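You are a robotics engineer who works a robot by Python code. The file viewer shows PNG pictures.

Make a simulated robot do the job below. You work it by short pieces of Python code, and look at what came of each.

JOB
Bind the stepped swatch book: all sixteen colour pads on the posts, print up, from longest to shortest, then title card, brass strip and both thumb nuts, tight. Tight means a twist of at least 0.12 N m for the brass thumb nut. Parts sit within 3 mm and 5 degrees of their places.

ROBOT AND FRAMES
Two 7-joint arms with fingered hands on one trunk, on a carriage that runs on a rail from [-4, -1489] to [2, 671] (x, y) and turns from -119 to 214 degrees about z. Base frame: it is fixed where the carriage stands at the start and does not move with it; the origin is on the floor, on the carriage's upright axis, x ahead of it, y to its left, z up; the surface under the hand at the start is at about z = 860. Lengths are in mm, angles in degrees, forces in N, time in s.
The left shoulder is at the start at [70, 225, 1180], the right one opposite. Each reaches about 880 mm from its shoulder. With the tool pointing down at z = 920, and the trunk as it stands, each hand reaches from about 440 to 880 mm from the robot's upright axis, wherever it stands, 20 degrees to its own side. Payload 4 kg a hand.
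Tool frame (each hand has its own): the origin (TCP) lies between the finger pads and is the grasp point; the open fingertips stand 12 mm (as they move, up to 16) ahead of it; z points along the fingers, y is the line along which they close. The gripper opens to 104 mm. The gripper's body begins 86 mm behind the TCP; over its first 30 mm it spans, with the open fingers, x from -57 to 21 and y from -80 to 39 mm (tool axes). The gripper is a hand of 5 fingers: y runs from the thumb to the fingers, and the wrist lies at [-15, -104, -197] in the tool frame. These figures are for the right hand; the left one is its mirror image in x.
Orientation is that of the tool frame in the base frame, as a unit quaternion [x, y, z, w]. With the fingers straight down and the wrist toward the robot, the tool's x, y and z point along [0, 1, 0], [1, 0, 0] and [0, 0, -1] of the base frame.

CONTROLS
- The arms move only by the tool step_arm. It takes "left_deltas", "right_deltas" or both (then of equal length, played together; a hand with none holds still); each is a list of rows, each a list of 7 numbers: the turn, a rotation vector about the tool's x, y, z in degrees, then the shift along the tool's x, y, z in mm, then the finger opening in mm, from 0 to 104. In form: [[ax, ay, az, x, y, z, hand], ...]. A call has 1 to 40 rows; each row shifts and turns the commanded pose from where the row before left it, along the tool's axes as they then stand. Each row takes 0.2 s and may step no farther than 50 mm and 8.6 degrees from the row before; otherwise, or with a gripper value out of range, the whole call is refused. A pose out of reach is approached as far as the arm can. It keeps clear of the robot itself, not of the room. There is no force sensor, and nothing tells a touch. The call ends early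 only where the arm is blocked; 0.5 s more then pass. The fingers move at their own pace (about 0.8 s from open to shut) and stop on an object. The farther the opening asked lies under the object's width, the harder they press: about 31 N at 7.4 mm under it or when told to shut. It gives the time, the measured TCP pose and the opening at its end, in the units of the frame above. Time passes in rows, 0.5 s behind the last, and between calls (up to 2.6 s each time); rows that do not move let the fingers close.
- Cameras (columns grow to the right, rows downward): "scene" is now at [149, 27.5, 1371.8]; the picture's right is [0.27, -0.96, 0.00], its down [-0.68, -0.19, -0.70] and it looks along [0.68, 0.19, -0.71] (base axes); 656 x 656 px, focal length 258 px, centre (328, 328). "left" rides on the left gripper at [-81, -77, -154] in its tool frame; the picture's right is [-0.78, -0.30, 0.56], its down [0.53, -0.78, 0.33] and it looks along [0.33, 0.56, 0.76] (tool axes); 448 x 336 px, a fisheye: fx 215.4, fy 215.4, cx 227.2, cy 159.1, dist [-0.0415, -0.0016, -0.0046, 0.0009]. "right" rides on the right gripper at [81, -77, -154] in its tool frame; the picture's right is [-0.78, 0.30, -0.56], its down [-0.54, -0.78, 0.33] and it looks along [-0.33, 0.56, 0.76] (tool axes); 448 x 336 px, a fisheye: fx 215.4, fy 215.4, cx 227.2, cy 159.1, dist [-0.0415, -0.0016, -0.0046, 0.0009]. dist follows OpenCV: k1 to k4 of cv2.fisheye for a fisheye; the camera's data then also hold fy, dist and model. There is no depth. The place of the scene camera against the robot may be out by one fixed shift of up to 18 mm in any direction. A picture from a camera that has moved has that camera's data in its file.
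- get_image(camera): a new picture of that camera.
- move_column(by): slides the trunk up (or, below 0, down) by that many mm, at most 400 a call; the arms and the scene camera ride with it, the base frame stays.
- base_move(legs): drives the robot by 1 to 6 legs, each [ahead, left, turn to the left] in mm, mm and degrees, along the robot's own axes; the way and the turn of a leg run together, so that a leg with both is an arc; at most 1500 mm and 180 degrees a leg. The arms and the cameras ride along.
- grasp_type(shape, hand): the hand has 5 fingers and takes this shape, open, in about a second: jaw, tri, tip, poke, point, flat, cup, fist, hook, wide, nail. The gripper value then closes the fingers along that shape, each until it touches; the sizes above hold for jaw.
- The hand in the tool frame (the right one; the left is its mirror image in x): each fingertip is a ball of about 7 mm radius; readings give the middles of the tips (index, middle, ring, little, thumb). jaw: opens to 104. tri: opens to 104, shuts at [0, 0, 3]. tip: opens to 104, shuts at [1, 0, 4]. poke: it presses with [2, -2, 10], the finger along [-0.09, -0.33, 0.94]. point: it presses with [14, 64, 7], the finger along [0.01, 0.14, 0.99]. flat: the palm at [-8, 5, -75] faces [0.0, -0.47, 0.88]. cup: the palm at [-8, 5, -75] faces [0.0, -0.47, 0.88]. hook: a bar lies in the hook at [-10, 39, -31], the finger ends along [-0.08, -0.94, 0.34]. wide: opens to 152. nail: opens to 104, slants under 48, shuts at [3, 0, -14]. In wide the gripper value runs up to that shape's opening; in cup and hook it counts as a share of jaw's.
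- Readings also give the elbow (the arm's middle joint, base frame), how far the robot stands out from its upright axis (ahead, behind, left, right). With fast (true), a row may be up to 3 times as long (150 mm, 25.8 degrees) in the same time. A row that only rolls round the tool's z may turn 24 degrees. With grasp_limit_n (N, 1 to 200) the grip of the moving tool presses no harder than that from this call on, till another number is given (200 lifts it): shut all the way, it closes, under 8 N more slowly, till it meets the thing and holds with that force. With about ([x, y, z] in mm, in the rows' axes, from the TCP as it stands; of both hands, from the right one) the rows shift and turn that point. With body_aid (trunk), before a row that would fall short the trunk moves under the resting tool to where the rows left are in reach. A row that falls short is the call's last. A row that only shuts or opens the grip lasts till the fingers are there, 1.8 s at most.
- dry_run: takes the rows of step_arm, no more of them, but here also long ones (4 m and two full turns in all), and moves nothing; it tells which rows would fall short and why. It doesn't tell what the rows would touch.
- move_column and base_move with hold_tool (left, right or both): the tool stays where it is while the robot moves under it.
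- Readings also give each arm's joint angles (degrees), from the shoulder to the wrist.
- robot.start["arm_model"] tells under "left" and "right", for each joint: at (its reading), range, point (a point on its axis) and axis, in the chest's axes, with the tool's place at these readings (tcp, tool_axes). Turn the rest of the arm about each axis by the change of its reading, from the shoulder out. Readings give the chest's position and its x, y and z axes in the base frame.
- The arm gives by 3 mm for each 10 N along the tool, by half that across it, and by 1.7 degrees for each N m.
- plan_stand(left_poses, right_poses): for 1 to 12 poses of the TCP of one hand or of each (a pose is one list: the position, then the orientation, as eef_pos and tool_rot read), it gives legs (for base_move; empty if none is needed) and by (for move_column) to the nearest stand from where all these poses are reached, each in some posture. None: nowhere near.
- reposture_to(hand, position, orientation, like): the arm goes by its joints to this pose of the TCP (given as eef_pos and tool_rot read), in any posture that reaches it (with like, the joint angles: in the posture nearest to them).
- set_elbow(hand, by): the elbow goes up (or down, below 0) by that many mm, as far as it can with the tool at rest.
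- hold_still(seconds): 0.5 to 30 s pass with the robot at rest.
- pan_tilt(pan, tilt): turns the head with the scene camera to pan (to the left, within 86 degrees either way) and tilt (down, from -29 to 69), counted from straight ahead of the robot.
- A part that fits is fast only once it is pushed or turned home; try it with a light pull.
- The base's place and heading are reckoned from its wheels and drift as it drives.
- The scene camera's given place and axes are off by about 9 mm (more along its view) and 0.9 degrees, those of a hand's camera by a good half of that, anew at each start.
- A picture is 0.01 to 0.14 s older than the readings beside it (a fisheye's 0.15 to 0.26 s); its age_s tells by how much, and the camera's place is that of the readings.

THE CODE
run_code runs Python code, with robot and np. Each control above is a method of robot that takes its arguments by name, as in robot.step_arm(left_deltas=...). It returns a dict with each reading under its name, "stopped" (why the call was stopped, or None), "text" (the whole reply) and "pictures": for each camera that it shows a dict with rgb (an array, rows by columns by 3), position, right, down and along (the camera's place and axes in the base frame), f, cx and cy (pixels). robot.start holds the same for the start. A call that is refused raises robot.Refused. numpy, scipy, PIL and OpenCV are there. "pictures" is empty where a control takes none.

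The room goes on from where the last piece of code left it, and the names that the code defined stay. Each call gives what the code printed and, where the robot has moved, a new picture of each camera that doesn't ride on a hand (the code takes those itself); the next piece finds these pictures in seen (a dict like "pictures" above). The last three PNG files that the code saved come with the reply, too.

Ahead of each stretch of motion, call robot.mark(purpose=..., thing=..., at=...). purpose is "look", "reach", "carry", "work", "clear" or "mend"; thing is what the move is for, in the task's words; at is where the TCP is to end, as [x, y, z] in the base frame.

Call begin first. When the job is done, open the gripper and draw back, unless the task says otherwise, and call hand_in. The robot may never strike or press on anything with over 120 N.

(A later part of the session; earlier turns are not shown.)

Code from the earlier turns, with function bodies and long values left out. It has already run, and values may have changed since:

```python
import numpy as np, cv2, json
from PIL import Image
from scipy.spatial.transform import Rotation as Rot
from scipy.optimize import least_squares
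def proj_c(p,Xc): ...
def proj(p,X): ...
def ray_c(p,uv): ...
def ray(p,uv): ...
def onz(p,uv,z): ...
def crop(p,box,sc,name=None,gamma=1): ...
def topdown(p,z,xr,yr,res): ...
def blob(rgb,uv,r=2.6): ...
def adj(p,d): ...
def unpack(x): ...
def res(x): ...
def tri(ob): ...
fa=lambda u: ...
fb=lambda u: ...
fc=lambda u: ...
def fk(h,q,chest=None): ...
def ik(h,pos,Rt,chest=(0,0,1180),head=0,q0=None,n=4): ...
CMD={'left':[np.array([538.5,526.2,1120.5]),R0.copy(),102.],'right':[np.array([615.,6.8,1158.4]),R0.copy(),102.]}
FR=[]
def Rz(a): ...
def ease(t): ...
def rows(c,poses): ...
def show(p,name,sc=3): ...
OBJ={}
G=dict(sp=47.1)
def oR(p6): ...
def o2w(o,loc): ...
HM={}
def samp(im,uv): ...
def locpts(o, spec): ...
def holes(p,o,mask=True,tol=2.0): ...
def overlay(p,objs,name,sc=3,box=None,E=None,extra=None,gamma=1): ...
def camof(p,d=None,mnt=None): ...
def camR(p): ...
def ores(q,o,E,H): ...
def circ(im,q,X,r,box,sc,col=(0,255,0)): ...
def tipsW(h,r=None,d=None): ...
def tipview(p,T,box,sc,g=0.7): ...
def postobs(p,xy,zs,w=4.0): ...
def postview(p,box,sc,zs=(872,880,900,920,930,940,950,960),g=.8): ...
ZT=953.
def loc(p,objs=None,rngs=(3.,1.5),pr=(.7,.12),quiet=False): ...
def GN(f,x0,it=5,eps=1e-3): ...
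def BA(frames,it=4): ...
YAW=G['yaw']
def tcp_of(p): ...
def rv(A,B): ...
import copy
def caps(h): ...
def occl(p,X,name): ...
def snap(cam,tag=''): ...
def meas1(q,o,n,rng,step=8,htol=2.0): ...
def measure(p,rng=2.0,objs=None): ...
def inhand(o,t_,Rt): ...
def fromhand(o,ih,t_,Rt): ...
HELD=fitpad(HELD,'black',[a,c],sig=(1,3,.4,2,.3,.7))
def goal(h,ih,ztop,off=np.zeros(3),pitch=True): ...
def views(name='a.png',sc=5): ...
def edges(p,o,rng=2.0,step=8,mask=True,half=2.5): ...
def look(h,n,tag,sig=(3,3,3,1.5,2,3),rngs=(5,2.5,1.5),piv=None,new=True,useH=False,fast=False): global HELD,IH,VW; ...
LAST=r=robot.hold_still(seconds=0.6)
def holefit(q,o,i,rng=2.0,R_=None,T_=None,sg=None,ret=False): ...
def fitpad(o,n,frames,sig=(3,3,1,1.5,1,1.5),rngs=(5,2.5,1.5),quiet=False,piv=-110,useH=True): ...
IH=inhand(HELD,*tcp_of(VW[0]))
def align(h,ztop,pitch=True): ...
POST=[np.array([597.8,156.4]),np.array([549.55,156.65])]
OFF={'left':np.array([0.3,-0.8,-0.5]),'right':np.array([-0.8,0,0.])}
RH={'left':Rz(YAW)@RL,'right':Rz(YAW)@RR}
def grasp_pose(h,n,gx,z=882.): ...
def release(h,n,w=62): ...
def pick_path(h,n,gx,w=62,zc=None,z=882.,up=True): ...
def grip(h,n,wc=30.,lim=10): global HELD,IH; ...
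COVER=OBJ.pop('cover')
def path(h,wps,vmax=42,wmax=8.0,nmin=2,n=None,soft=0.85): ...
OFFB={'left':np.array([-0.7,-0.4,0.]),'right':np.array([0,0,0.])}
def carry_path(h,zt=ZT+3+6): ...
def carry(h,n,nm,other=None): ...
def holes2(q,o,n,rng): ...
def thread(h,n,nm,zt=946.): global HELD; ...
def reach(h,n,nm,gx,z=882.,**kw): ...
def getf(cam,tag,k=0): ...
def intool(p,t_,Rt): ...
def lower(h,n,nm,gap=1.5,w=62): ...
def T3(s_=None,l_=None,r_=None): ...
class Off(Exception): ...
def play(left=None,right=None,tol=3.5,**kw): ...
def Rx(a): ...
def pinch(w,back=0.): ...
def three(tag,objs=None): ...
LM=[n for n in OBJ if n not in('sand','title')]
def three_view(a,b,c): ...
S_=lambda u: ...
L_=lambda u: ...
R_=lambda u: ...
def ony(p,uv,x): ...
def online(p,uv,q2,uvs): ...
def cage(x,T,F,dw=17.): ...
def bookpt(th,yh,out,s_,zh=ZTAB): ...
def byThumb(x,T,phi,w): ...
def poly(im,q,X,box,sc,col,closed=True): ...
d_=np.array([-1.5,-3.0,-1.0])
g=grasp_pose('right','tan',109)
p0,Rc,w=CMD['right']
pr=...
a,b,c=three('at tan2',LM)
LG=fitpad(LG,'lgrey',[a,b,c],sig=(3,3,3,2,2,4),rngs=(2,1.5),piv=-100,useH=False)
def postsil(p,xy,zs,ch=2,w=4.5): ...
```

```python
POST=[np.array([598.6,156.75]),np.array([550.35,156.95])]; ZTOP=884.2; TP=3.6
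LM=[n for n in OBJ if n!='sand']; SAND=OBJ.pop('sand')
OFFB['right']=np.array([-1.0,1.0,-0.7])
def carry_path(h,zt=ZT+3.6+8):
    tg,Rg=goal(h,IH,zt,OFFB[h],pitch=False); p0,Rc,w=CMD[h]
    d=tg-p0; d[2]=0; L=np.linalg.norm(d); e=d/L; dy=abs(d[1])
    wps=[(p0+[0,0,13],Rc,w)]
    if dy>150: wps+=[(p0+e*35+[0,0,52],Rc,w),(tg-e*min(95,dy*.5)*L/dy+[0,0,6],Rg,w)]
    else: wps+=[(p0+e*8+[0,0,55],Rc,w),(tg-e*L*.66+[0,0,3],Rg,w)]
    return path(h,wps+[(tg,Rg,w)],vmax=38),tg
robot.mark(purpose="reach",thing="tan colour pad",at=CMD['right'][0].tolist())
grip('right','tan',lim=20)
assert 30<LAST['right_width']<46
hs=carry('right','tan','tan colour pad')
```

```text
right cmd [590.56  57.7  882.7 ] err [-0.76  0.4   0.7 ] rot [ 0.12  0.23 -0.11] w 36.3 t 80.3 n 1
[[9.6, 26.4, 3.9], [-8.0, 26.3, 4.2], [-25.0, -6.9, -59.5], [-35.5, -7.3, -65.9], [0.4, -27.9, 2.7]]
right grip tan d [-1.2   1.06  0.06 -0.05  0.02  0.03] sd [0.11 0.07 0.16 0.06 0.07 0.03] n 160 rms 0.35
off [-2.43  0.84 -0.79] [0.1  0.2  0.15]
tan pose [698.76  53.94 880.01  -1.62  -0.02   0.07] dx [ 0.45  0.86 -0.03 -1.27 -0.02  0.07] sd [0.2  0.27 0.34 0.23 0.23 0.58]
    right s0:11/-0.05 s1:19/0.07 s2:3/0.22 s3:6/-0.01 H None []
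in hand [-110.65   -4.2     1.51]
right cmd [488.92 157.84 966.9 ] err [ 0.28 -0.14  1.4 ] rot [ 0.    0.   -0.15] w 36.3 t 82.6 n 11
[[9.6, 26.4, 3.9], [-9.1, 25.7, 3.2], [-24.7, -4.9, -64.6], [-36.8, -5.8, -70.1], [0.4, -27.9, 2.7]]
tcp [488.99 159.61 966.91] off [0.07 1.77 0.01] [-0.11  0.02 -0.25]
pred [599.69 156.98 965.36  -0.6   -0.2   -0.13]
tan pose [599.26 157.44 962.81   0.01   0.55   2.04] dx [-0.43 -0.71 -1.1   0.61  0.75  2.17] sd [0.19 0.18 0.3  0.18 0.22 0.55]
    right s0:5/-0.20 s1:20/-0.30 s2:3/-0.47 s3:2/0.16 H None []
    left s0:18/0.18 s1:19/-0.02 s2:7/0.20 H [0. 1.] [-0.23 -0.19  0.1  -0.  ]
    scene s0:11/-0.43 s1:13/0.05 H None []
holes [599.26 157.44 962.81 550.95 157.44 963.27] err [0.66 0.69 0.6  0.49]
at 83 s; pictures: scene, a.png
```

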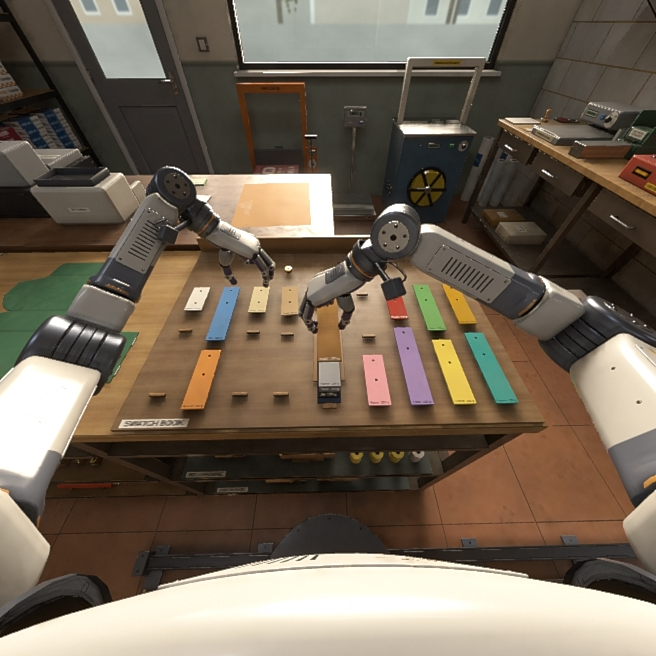

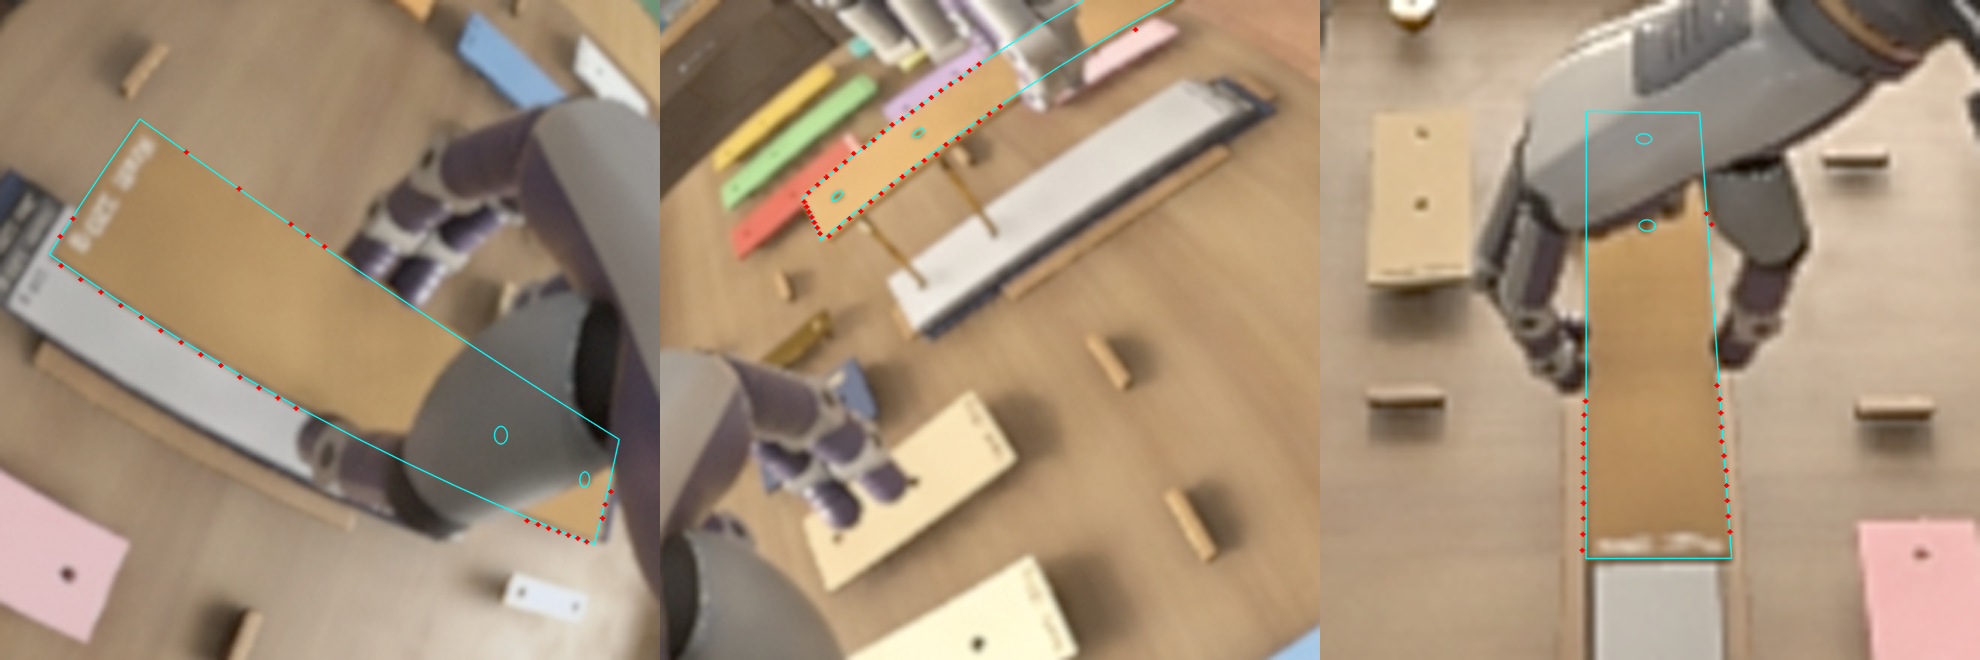

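```python
def align(h,ztop,pitch=True,gain=1.):
    p0,Rc,w=CMD[h]; e=HELD['p'][3:]
    dR=Rz(gain*(YAW-e[0]))@Rz(e[0])@Rot.from_euler('y',-gain*e[1] if pitch else 0,degrees=True).as_matrix()@Rz(-e[0])
    t_,Rt=tcp_of(VW[0]); mid=o2w(HELD,[-G['sp']/2,0,0]); want=np.r_[(POST[0]+POST[1])/2,ztop]
    want[:2]=mid[:2]+gain*(want[:2]-mid[:2]); off=t_-p0; off[2]=0
    return want-dR@(mid-t_)-off,dR@Rc,w
def down(h,n,nm,zt,gain=1.,pitch=True,v=5.,tag='tips',pic=True):
    zh=o2w(HELD,[-24,0,0])[2]; k2=align(h,zt,pitch,gain); p0,Rc,w=CMD[h]
    print('corr',(k2[0]-p0),rv(k2[1],Rc))
    robot.mark(purpose="carry",thing=nm,at=k2[0].tolist())
    dz=k2[0][2]-p0[2]; N=max(3,int(np.ceil(abs(dz)/v))); pl=[]
    for i in range(1,N+1):
        t=.4*i/N+.6*ease(i/N); s_=1.
        pl.append([np.r_[k2[0][:2],p0[2]+dz*t],k2[1],w])
    play(**{h:pl+[pl[-1]]*2})
    e0=fromhand(HELD,IH,*CMD[h][:2])['p'][4]; ih0=Rot.from_matrix(IH[1])
    hs=look(h,n,tag,useH=False,rngs=(3,1.5,1.5),fast=True)
    dp=np.degrees((Rot.from_matrix(IH[1])*ih0.inv()).as_rotvec()); print('turned in hand (tool axes)',dp)
    if pic: views()
    return hs,abs(dp[1])
hs,dp=down('right','tan','tan colour pad',945)
assert dp<1.5
hs,dp=down('right','tan','tan colour pad',929,gain=.7,tag='shoulder')
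```

```text
corr [ -0.65  -0.05 -18.86] [-0.   -0.55 -0.36]
right cmd [488.28 157.79 948.04] err [ 0.22 -1.49  0.56] rot [ 0.12 -0.02  0.2 ] w 36.3 t 83.9 n 6
tcp [487.49 158.24 949.02] off [-0.79  0.46  0.99] [-0.16  0.05  0.13]
pred [597.79 156.12 945.93   0.03   0.03   1.99]
tan pose [598.35 154.56 944.23  -0.67   0.01   2.82] dx [ 0.57 -0.21 -1.75 -0.7  -0.02  0.83] sd [0.29 0.43 0.64 0.55 0.74 1.72]
    right s0:2/0.74 s1:4/-0.25 s3:4/0.00 H None []
    left s0:4/0.20 s1:1/0.14 s2:1/-0.39 s3:1/-0.59 H None []
    scene s0:12/-1.12 s1:12/-0.05 H None []
holes [598.35 154.56 944.23 550.04 155.13 944.23] err [-0.25 -2.19 -0.31 -1.82]
turned in hand (tool axes) [-0.83 -0.04  0.7 ]
corr [  0.18   1.07 -14.25] [-0.   -0.    0.22]
right cmd [488.46 158.85 933.78] err [-2.36  0.05  1.62] rot [ 0.12 -0.01 -0.25] w 22.8 t 85.4 n 5
tcp [486.4  159.58 934.79] off [-2.06  0.73  1.  ] [-0.13  0.02 -0.18]
pred [597.26 155.73 930.06  -0.76  -0.03   2.85]
tan pose [596.46 158.33 929.47  -0.2   -1.07   1.32] dx [-0.79  1.52 -2.61  0.56 -1.05 -1.53] sd [0.56 0.77 1.63 0.68 0.93 2.57]
    right s0:1/0.13 s1:1/-0.29 s2:1/-0.31 s3:1/-0.13 H None []
    left s0:2/-2.46 H None []
    scene s0:2/0.61 s1:1/0.46 H None []
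holes [596.46 158.33 929.47 548.16 158.5  928.57] err [-2.14  1.58 -2.19  1.55]
turned in hand (tool axes) [ 1.55 -1.01 -0.55]
at 85 s; pictures: scene, a.png
```

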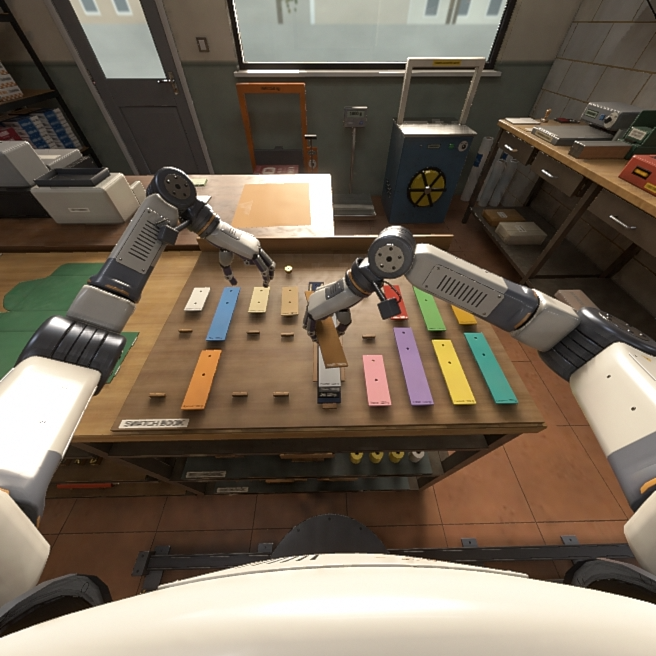

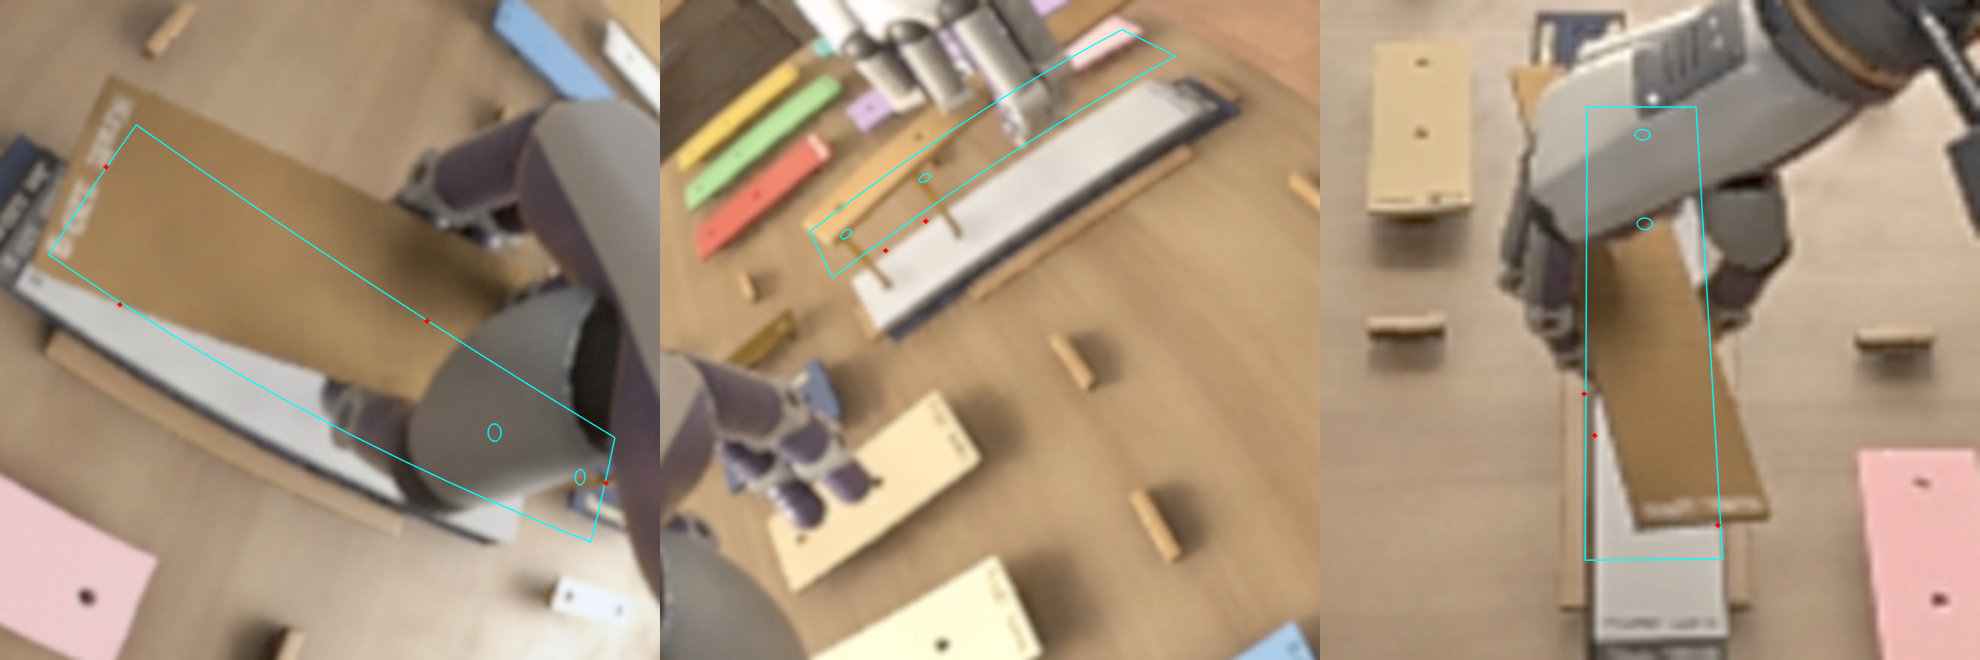

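```python
V1=[p for p in FR if p['tag']=='tips'][-3:]; V0=[p for p in FR if p['tag']=='hover'][-3:]; V2=VW
print(LAST['right_fingertips'])
def row(V): return np.hstack([crop(V[0],(100,80,340,280),3,gamma=.7),crop(V[1],(190,0,310,100),6,gamma=.7),crop(V[2],(290,280,370,380),6,gamma=.7)])
Image.fromarray(np.vstack([row(V1),row(V2)])).save('a.png')
Image.fromarray(np.hstack([crop(V[1],(205,25,275,95),9,gamma=.8) for V in(V0,V1,V2)])).save('b.png')
```

```text
[[8.3, 18.2, 3.5], [-9.5, 15.2, 2.8], [-25.4, -3.9, -66.5], [-36.8, -5.8, -70.1], [-0.8, -16.4, 2.1]]
at 85 s; pictures: a.png, b.png
```

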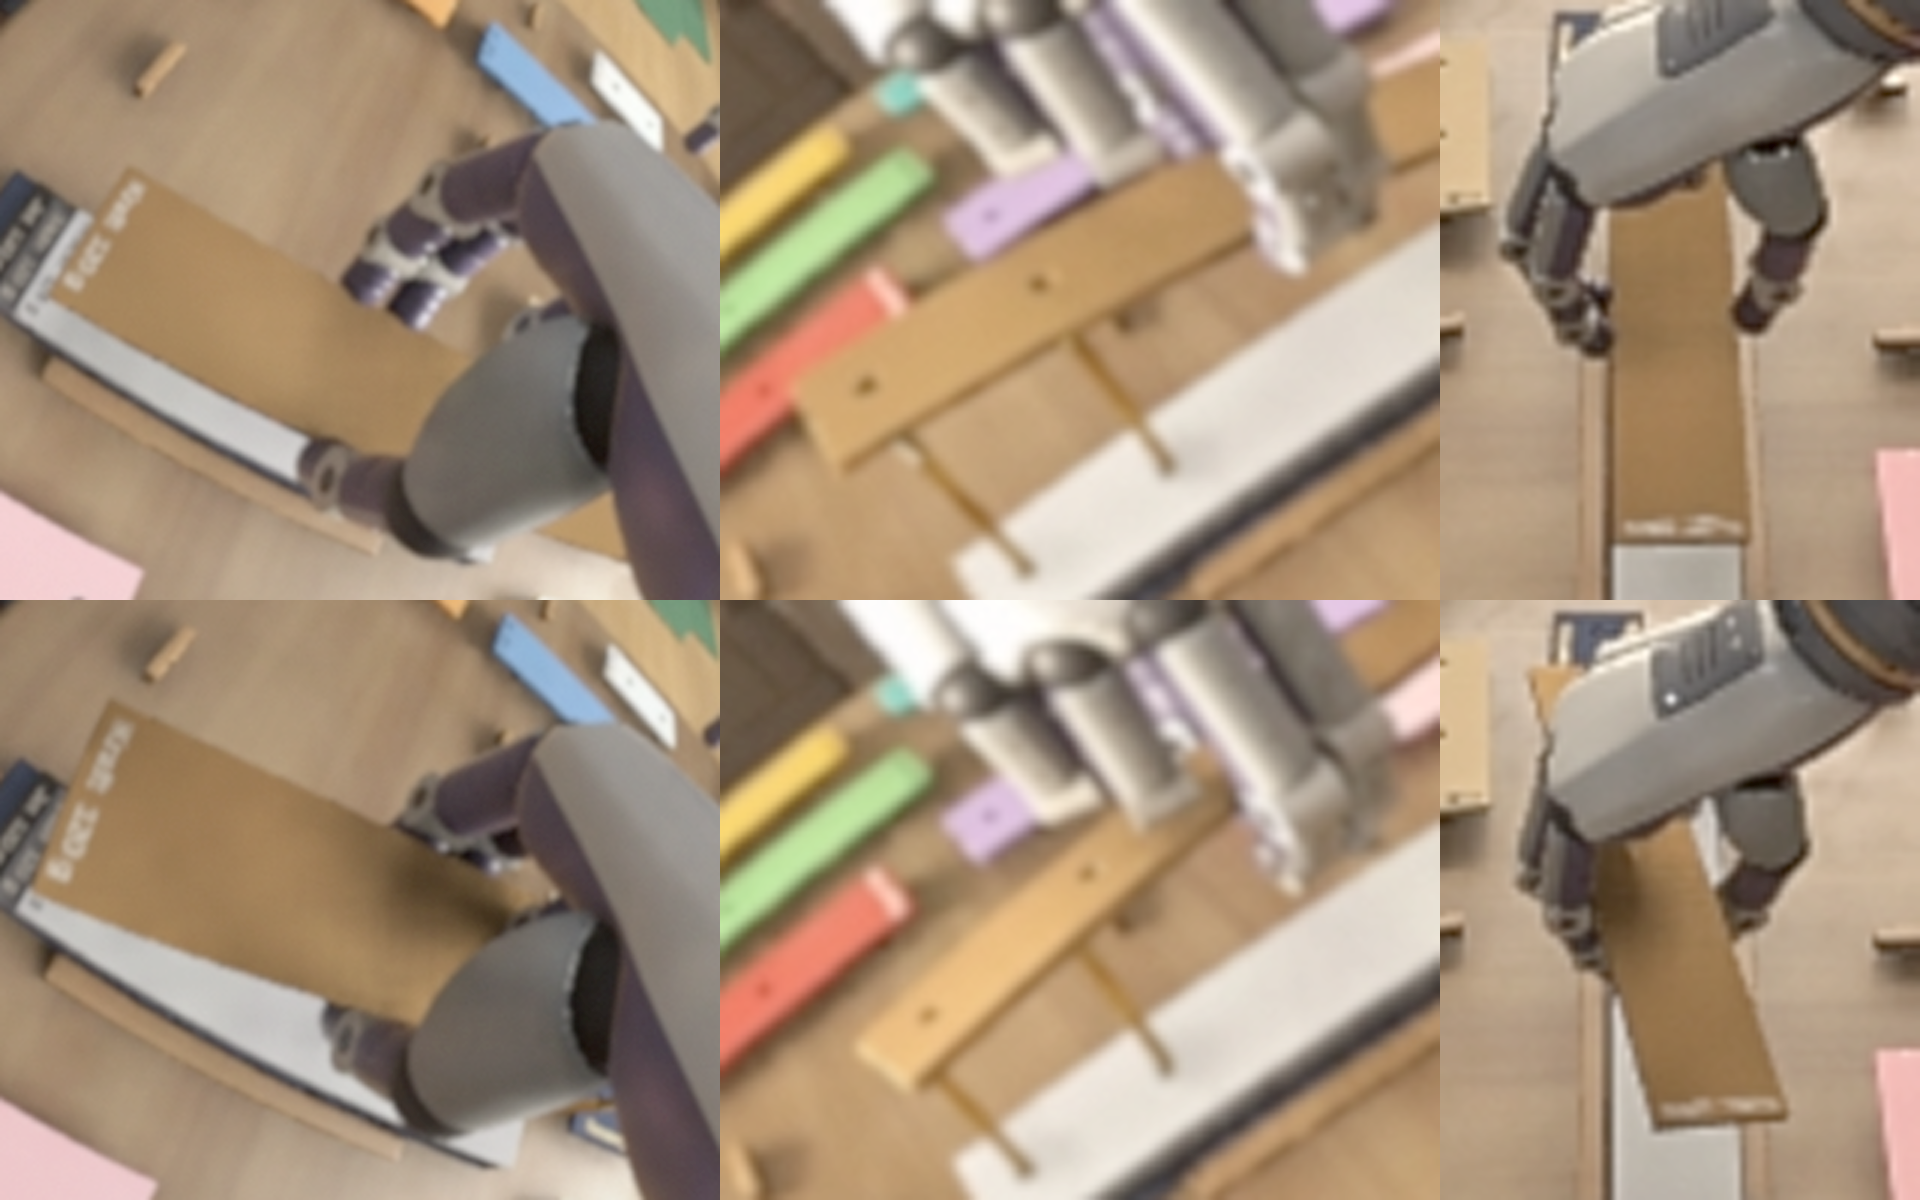

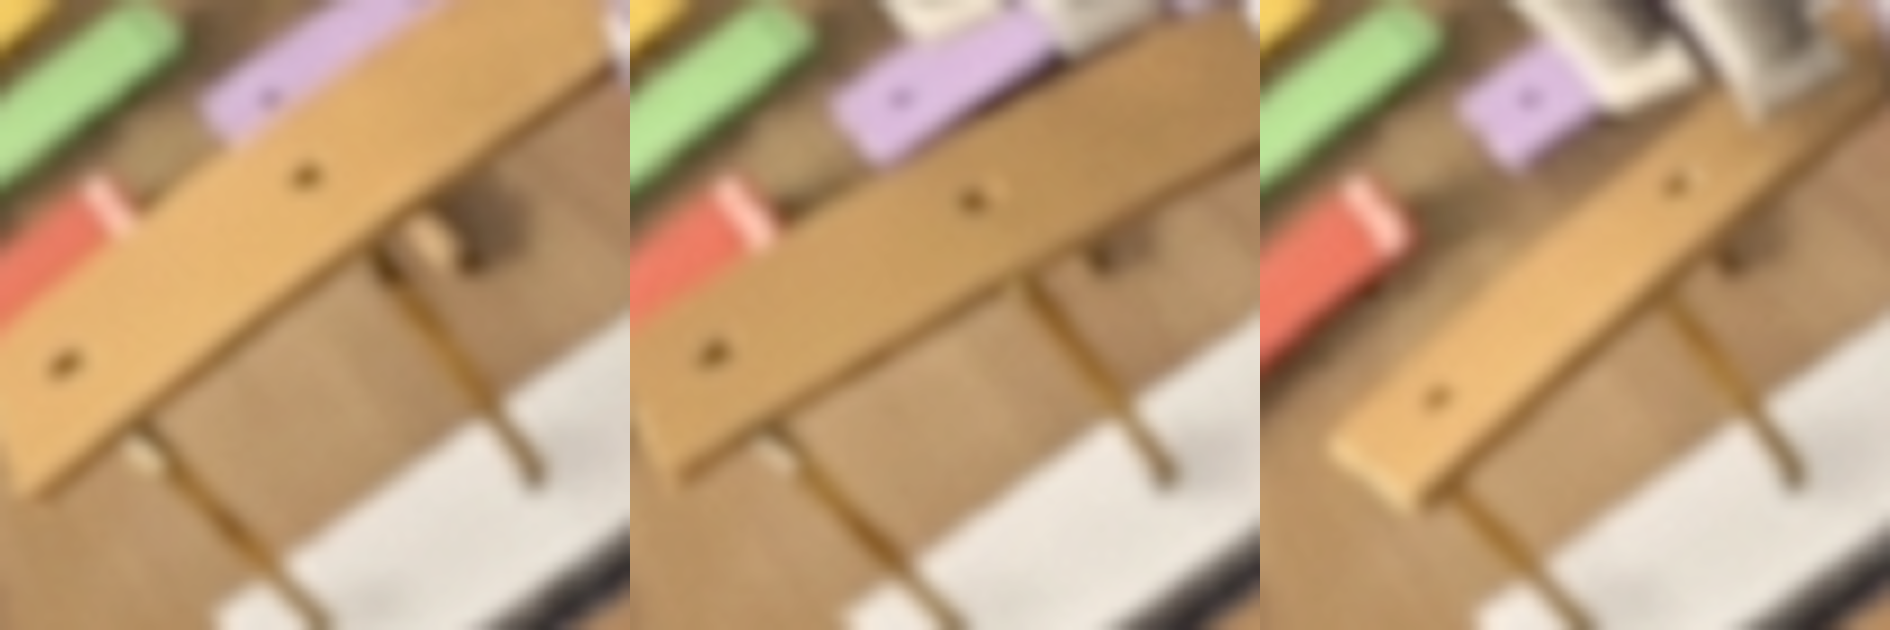

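```python
a,b,c=V2; qa,qb,qc=[camof(p) for p in V2]
A_=lambda u:np.array(u)/3+[99.5,79.5]; B_=lambda u:np.array(u)/6+[189.5,-.5]; C_=lambda u:np.array(u)/6+[289.5,279.5]
o=copy.deepcopy(HELD); Lx=o['e']-o['L']
ob=[(qa,A_((112,100)),[Lx,22.5,0]),(qa,A_((28,285)),[Lx,-22.5,0]),(qc,C_((215,525)),[Lx,22.5,0]),(qc,C_((347,512)),[Lx,-22.5,0]),(qc,C_((90,67)),[16,22.5,0]),(qb,B_((190,488)),[16,22.5,0]),(qb,B_((138,445)),[16,-22.5,0]),(qb,B_((210,415)),[0,0,0]),(qb,B_((367,273)),[-48.3,0,0])]
def f(x): o['p']=x; return np.concatenate([proj(q,o2w(o,l))-u for q,u,l in ob])
r_=least_squares(f,HELD['p']); o['p']=r_.x; print(r_.x,r_.fun)
for p in V2: p['block']={'tan':o}
HELD=fitpad(o,'tan',V2,sig=(2,2,2,2,2,3),rngs=(2,1.5),piv=-109); IH=inhand(HELD,*tcp_of(a)); print(IH[0]+IH[1]@[-109,0,0]); views()
ims=[crop(getf('right','at tan2'),(245,50,285,90),16,gamma=.9),crop(getf('right','lean28'),(198,118,238,158),16,gamma=.9),crop(getf('right','over posts'),(165,165,205,205),16,gamma=.9)]
Image.fromarray(np.hstack(ims)).save('b.png')
```

```text
[587.03 183.13 960.51  11.23  -0.51  12.58] [-0.69 -1.33 -0.1   1.17 -1.13  0.11 -0.28  0.55  0.51 -0.06 -0.32  0.8  -1.03  0.02  0.09  0.29  0.15  0.18]
tan pose [587.08 185.06 962.53  12.03  -1.1   14.83] dx [ 0.37  0.46  0.89  0.8  -0.59  2.25] sd [0.18 0.19 0.29 0.2  0.2  0.58]
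    right s0:11/0.19 s1:15/0.28 s3:4/-0.02 H None []
    left s0:12/0.55 s1:14/0.07 s2:7/-0.11 H [0.] [-0.01 -0.01]
    scene s0:8/0.25 s1:13/-0.53 s2:1/1.12 H None []
[  5.63   2.78 -25.71]
at 85 s; pictures: a.png, b.png
```

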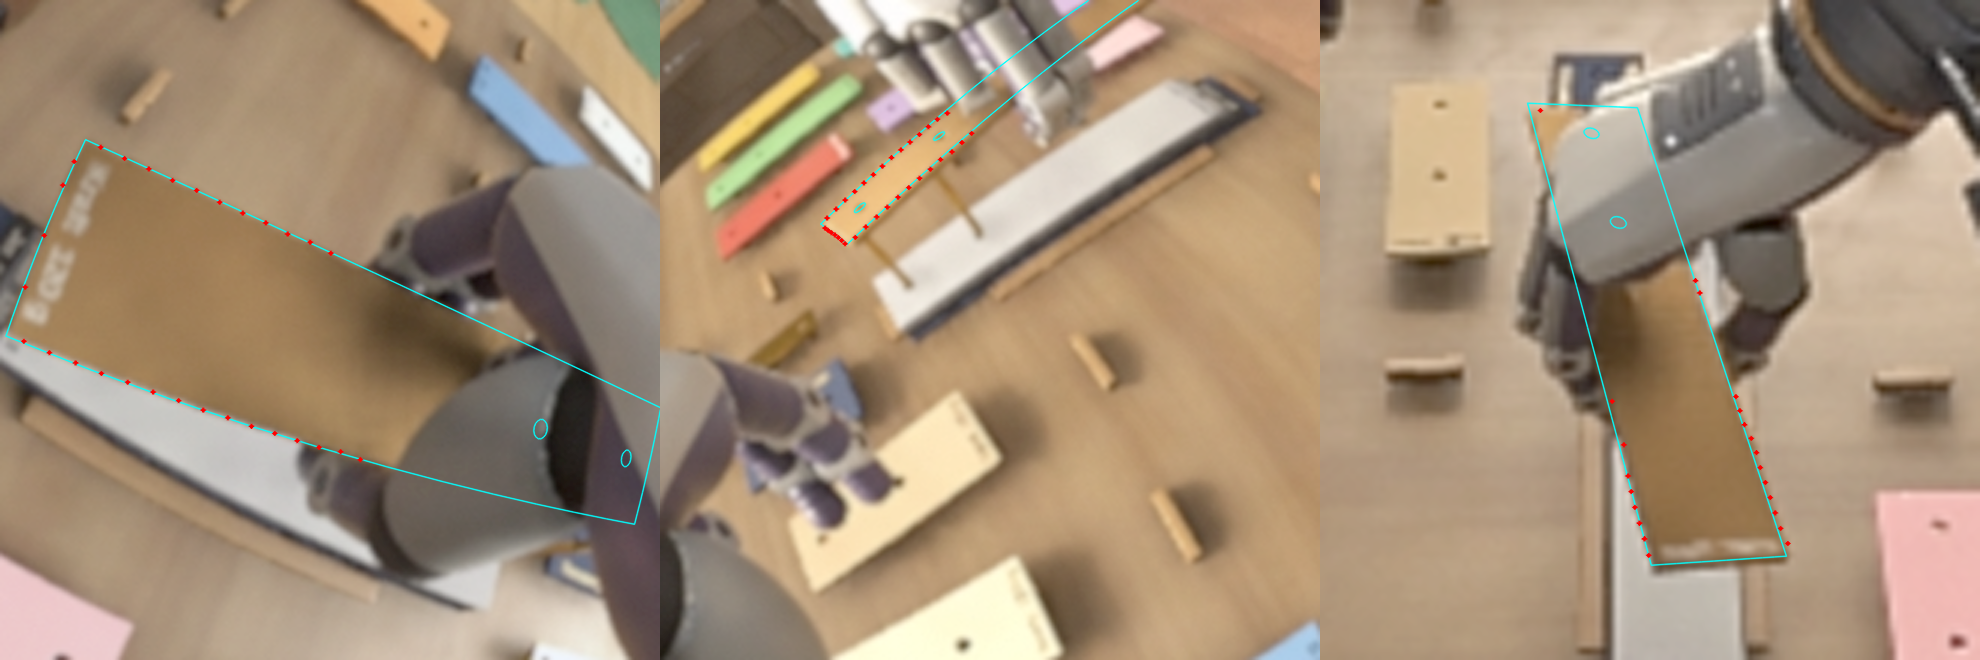

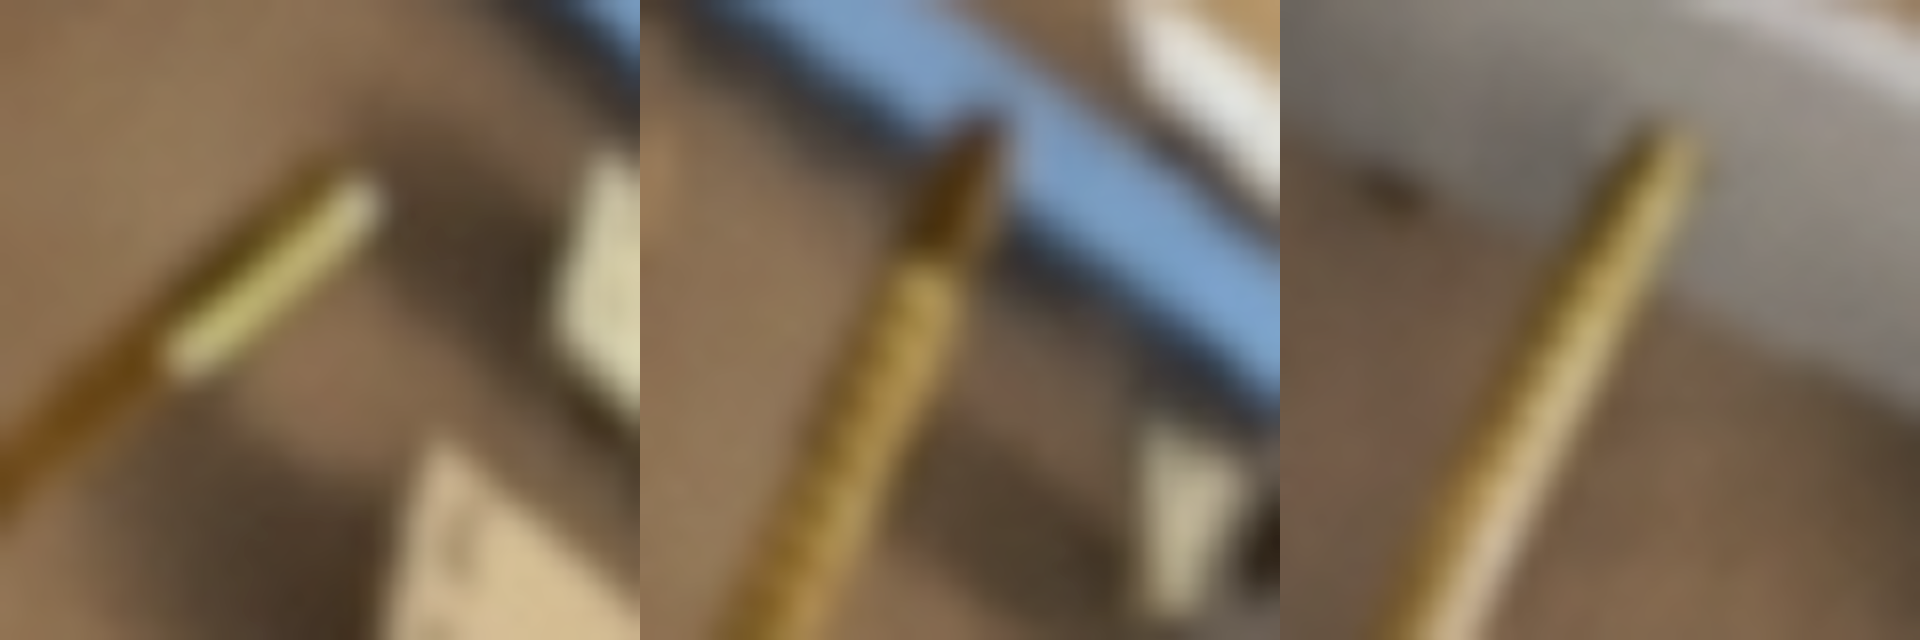

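```python
p0,Rc,w=CMD['right']
RT=Rz(-8)@Rc
tg=np.array([594.,55.,935.])
pr=path('right',[(p0+[0,0,20],Rc,w),(p0+[2,-35,34],Rz(-3)@Rc,w),(p0+[25,-90,32],RT,w),(tg+[-25,0,18],RT,w),(tg,RT,w)],vmax=20)
robot.mark(purpose="mend",thing="tan colour pad back on its rests",at=tg.tolist())
play(right=pr+[pr[-1]]*2); print(LAST['right_fingertips'])
hs=look('right','tan','over rests',sig=(3,3,4,4,4,5),rngs=(6,3,1.5),fast=True); views()
print(IH[0]+IH[1]@[-109,0,0])
c=VW[2]; qc=camof(getf('scene','tips',-1)); crop(getf('scene','tips',-1),(345,280,395,350),12,'b.png')
```

```text
right cmd [594.  55. 935.] err [ 1.1  0.1 -0.5] rot [ 0.27 -0.03  0.07] w 29.8 t 88.9 n 17
[[9.0, 22.3, 3.4], [-9.6, 21.8, 3.4], [-25.0, -6.7, -55.7], [-36.2, -8.0, -61.8], [-0.9, -22.2, 2.8]]
tcp [592.51  55.88 934.75] off [-1.49  0.88 -0.25] [ 0.12 -0.15  0.15]
pred [695.6   67.59 962.88   4.36  -1.31  15.06]
tan pose [695.3   71.04 961.66   6.26  -0.41  12.29] dx [-0.    0.01  0.4   1.9   0.89 -2.77] sd [2.99 1.63 3.63 1.81 3.74 3.59]
    right  H None []
    left  H None []
    scene s0:4/-0.30 s1:7/-0.17 H None []
holes [695.3   71.04 961.66 647.27  65.77 961.31] err [ 96.7  -85.71  96.92 -91.18]
[  5.6    2.63 -26.19]
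at 89 s; pictures: scene, a.png, b.png
```

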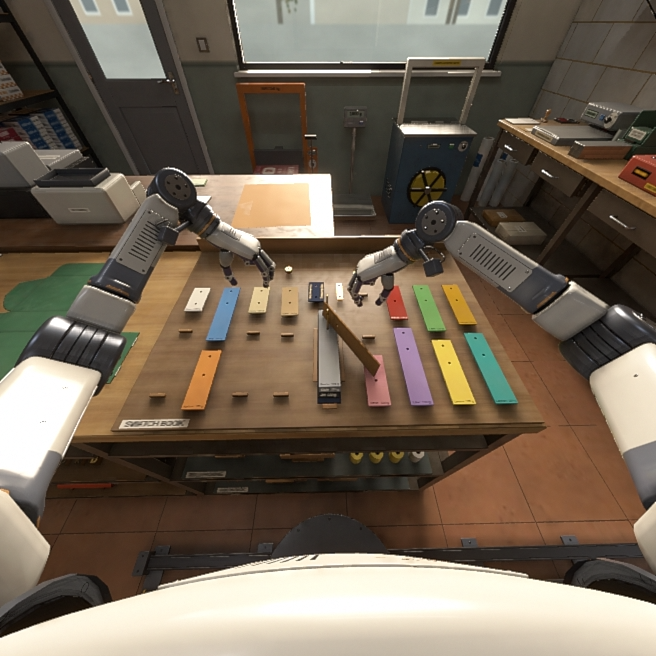

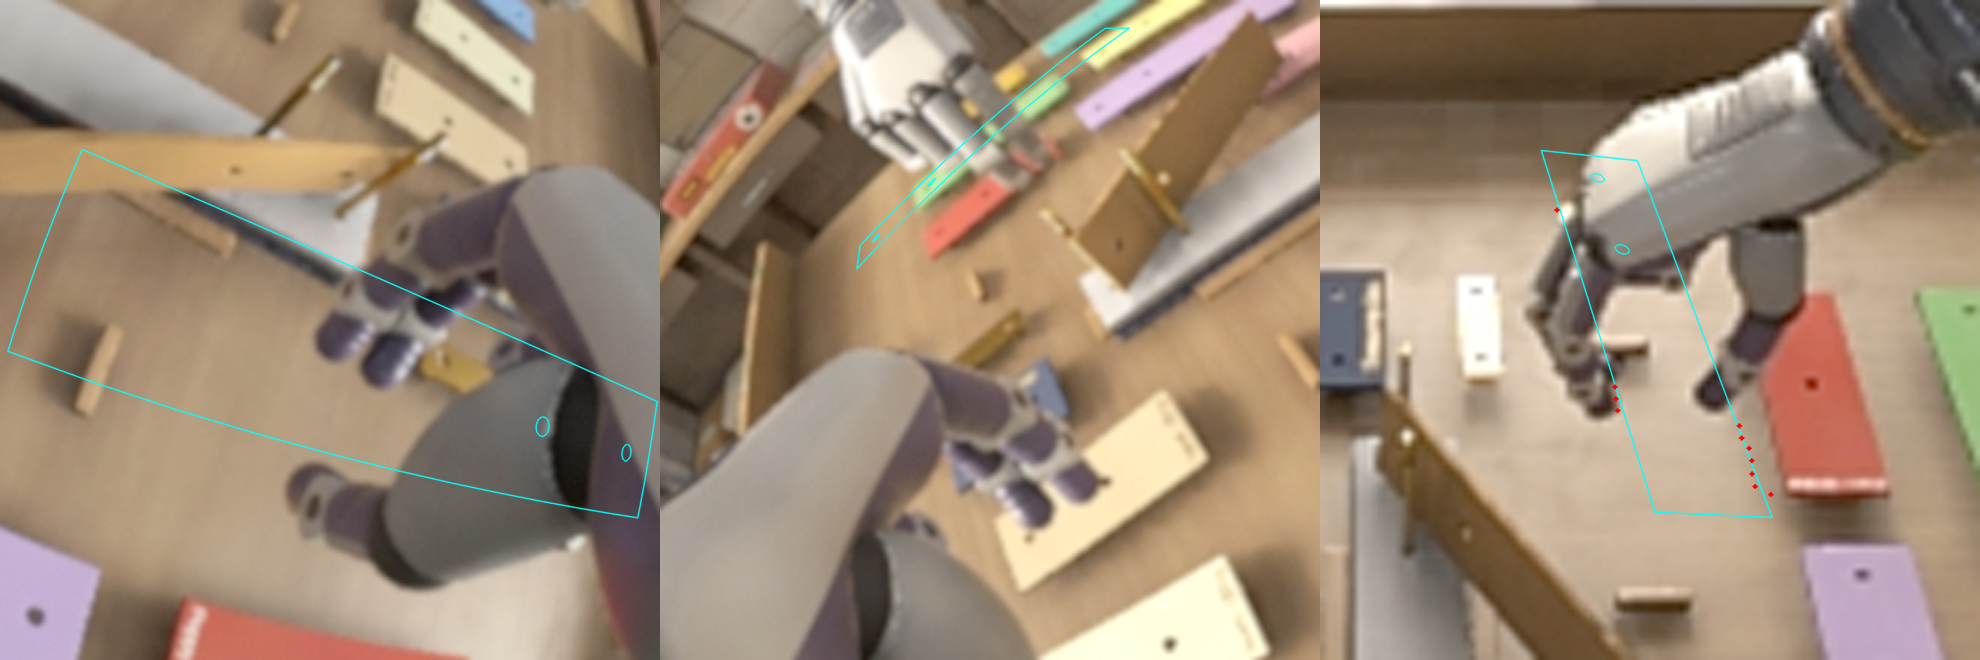

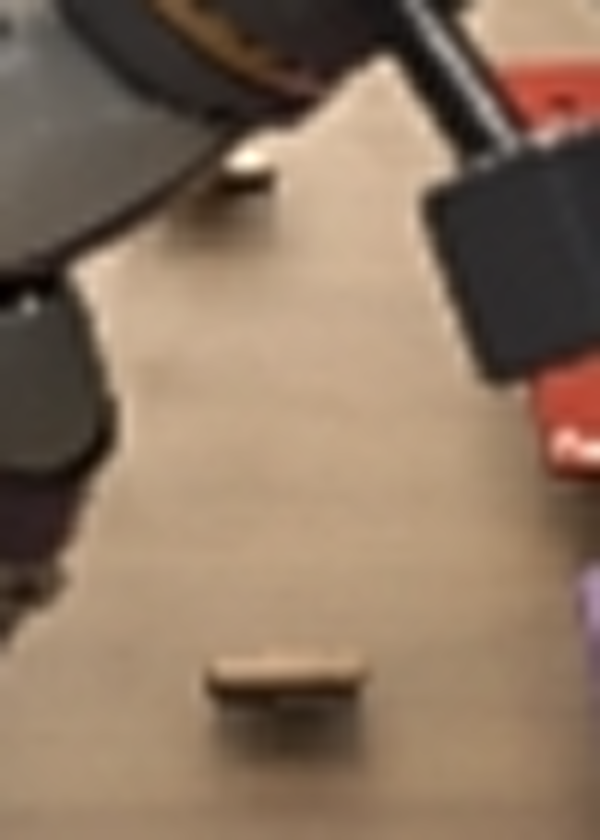

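```python
a,b,c=VW
for p in VW: p['block']={}
crop(c,(300,280,410,420),9,'c.png',.75); crop(b,(205,0,345,125),9,'b.png',.75); crop(a,(10,45,270,230),6,'a.png',.75);
```

```text
at 89 s; pictures: c.png, b.png, a.png
```

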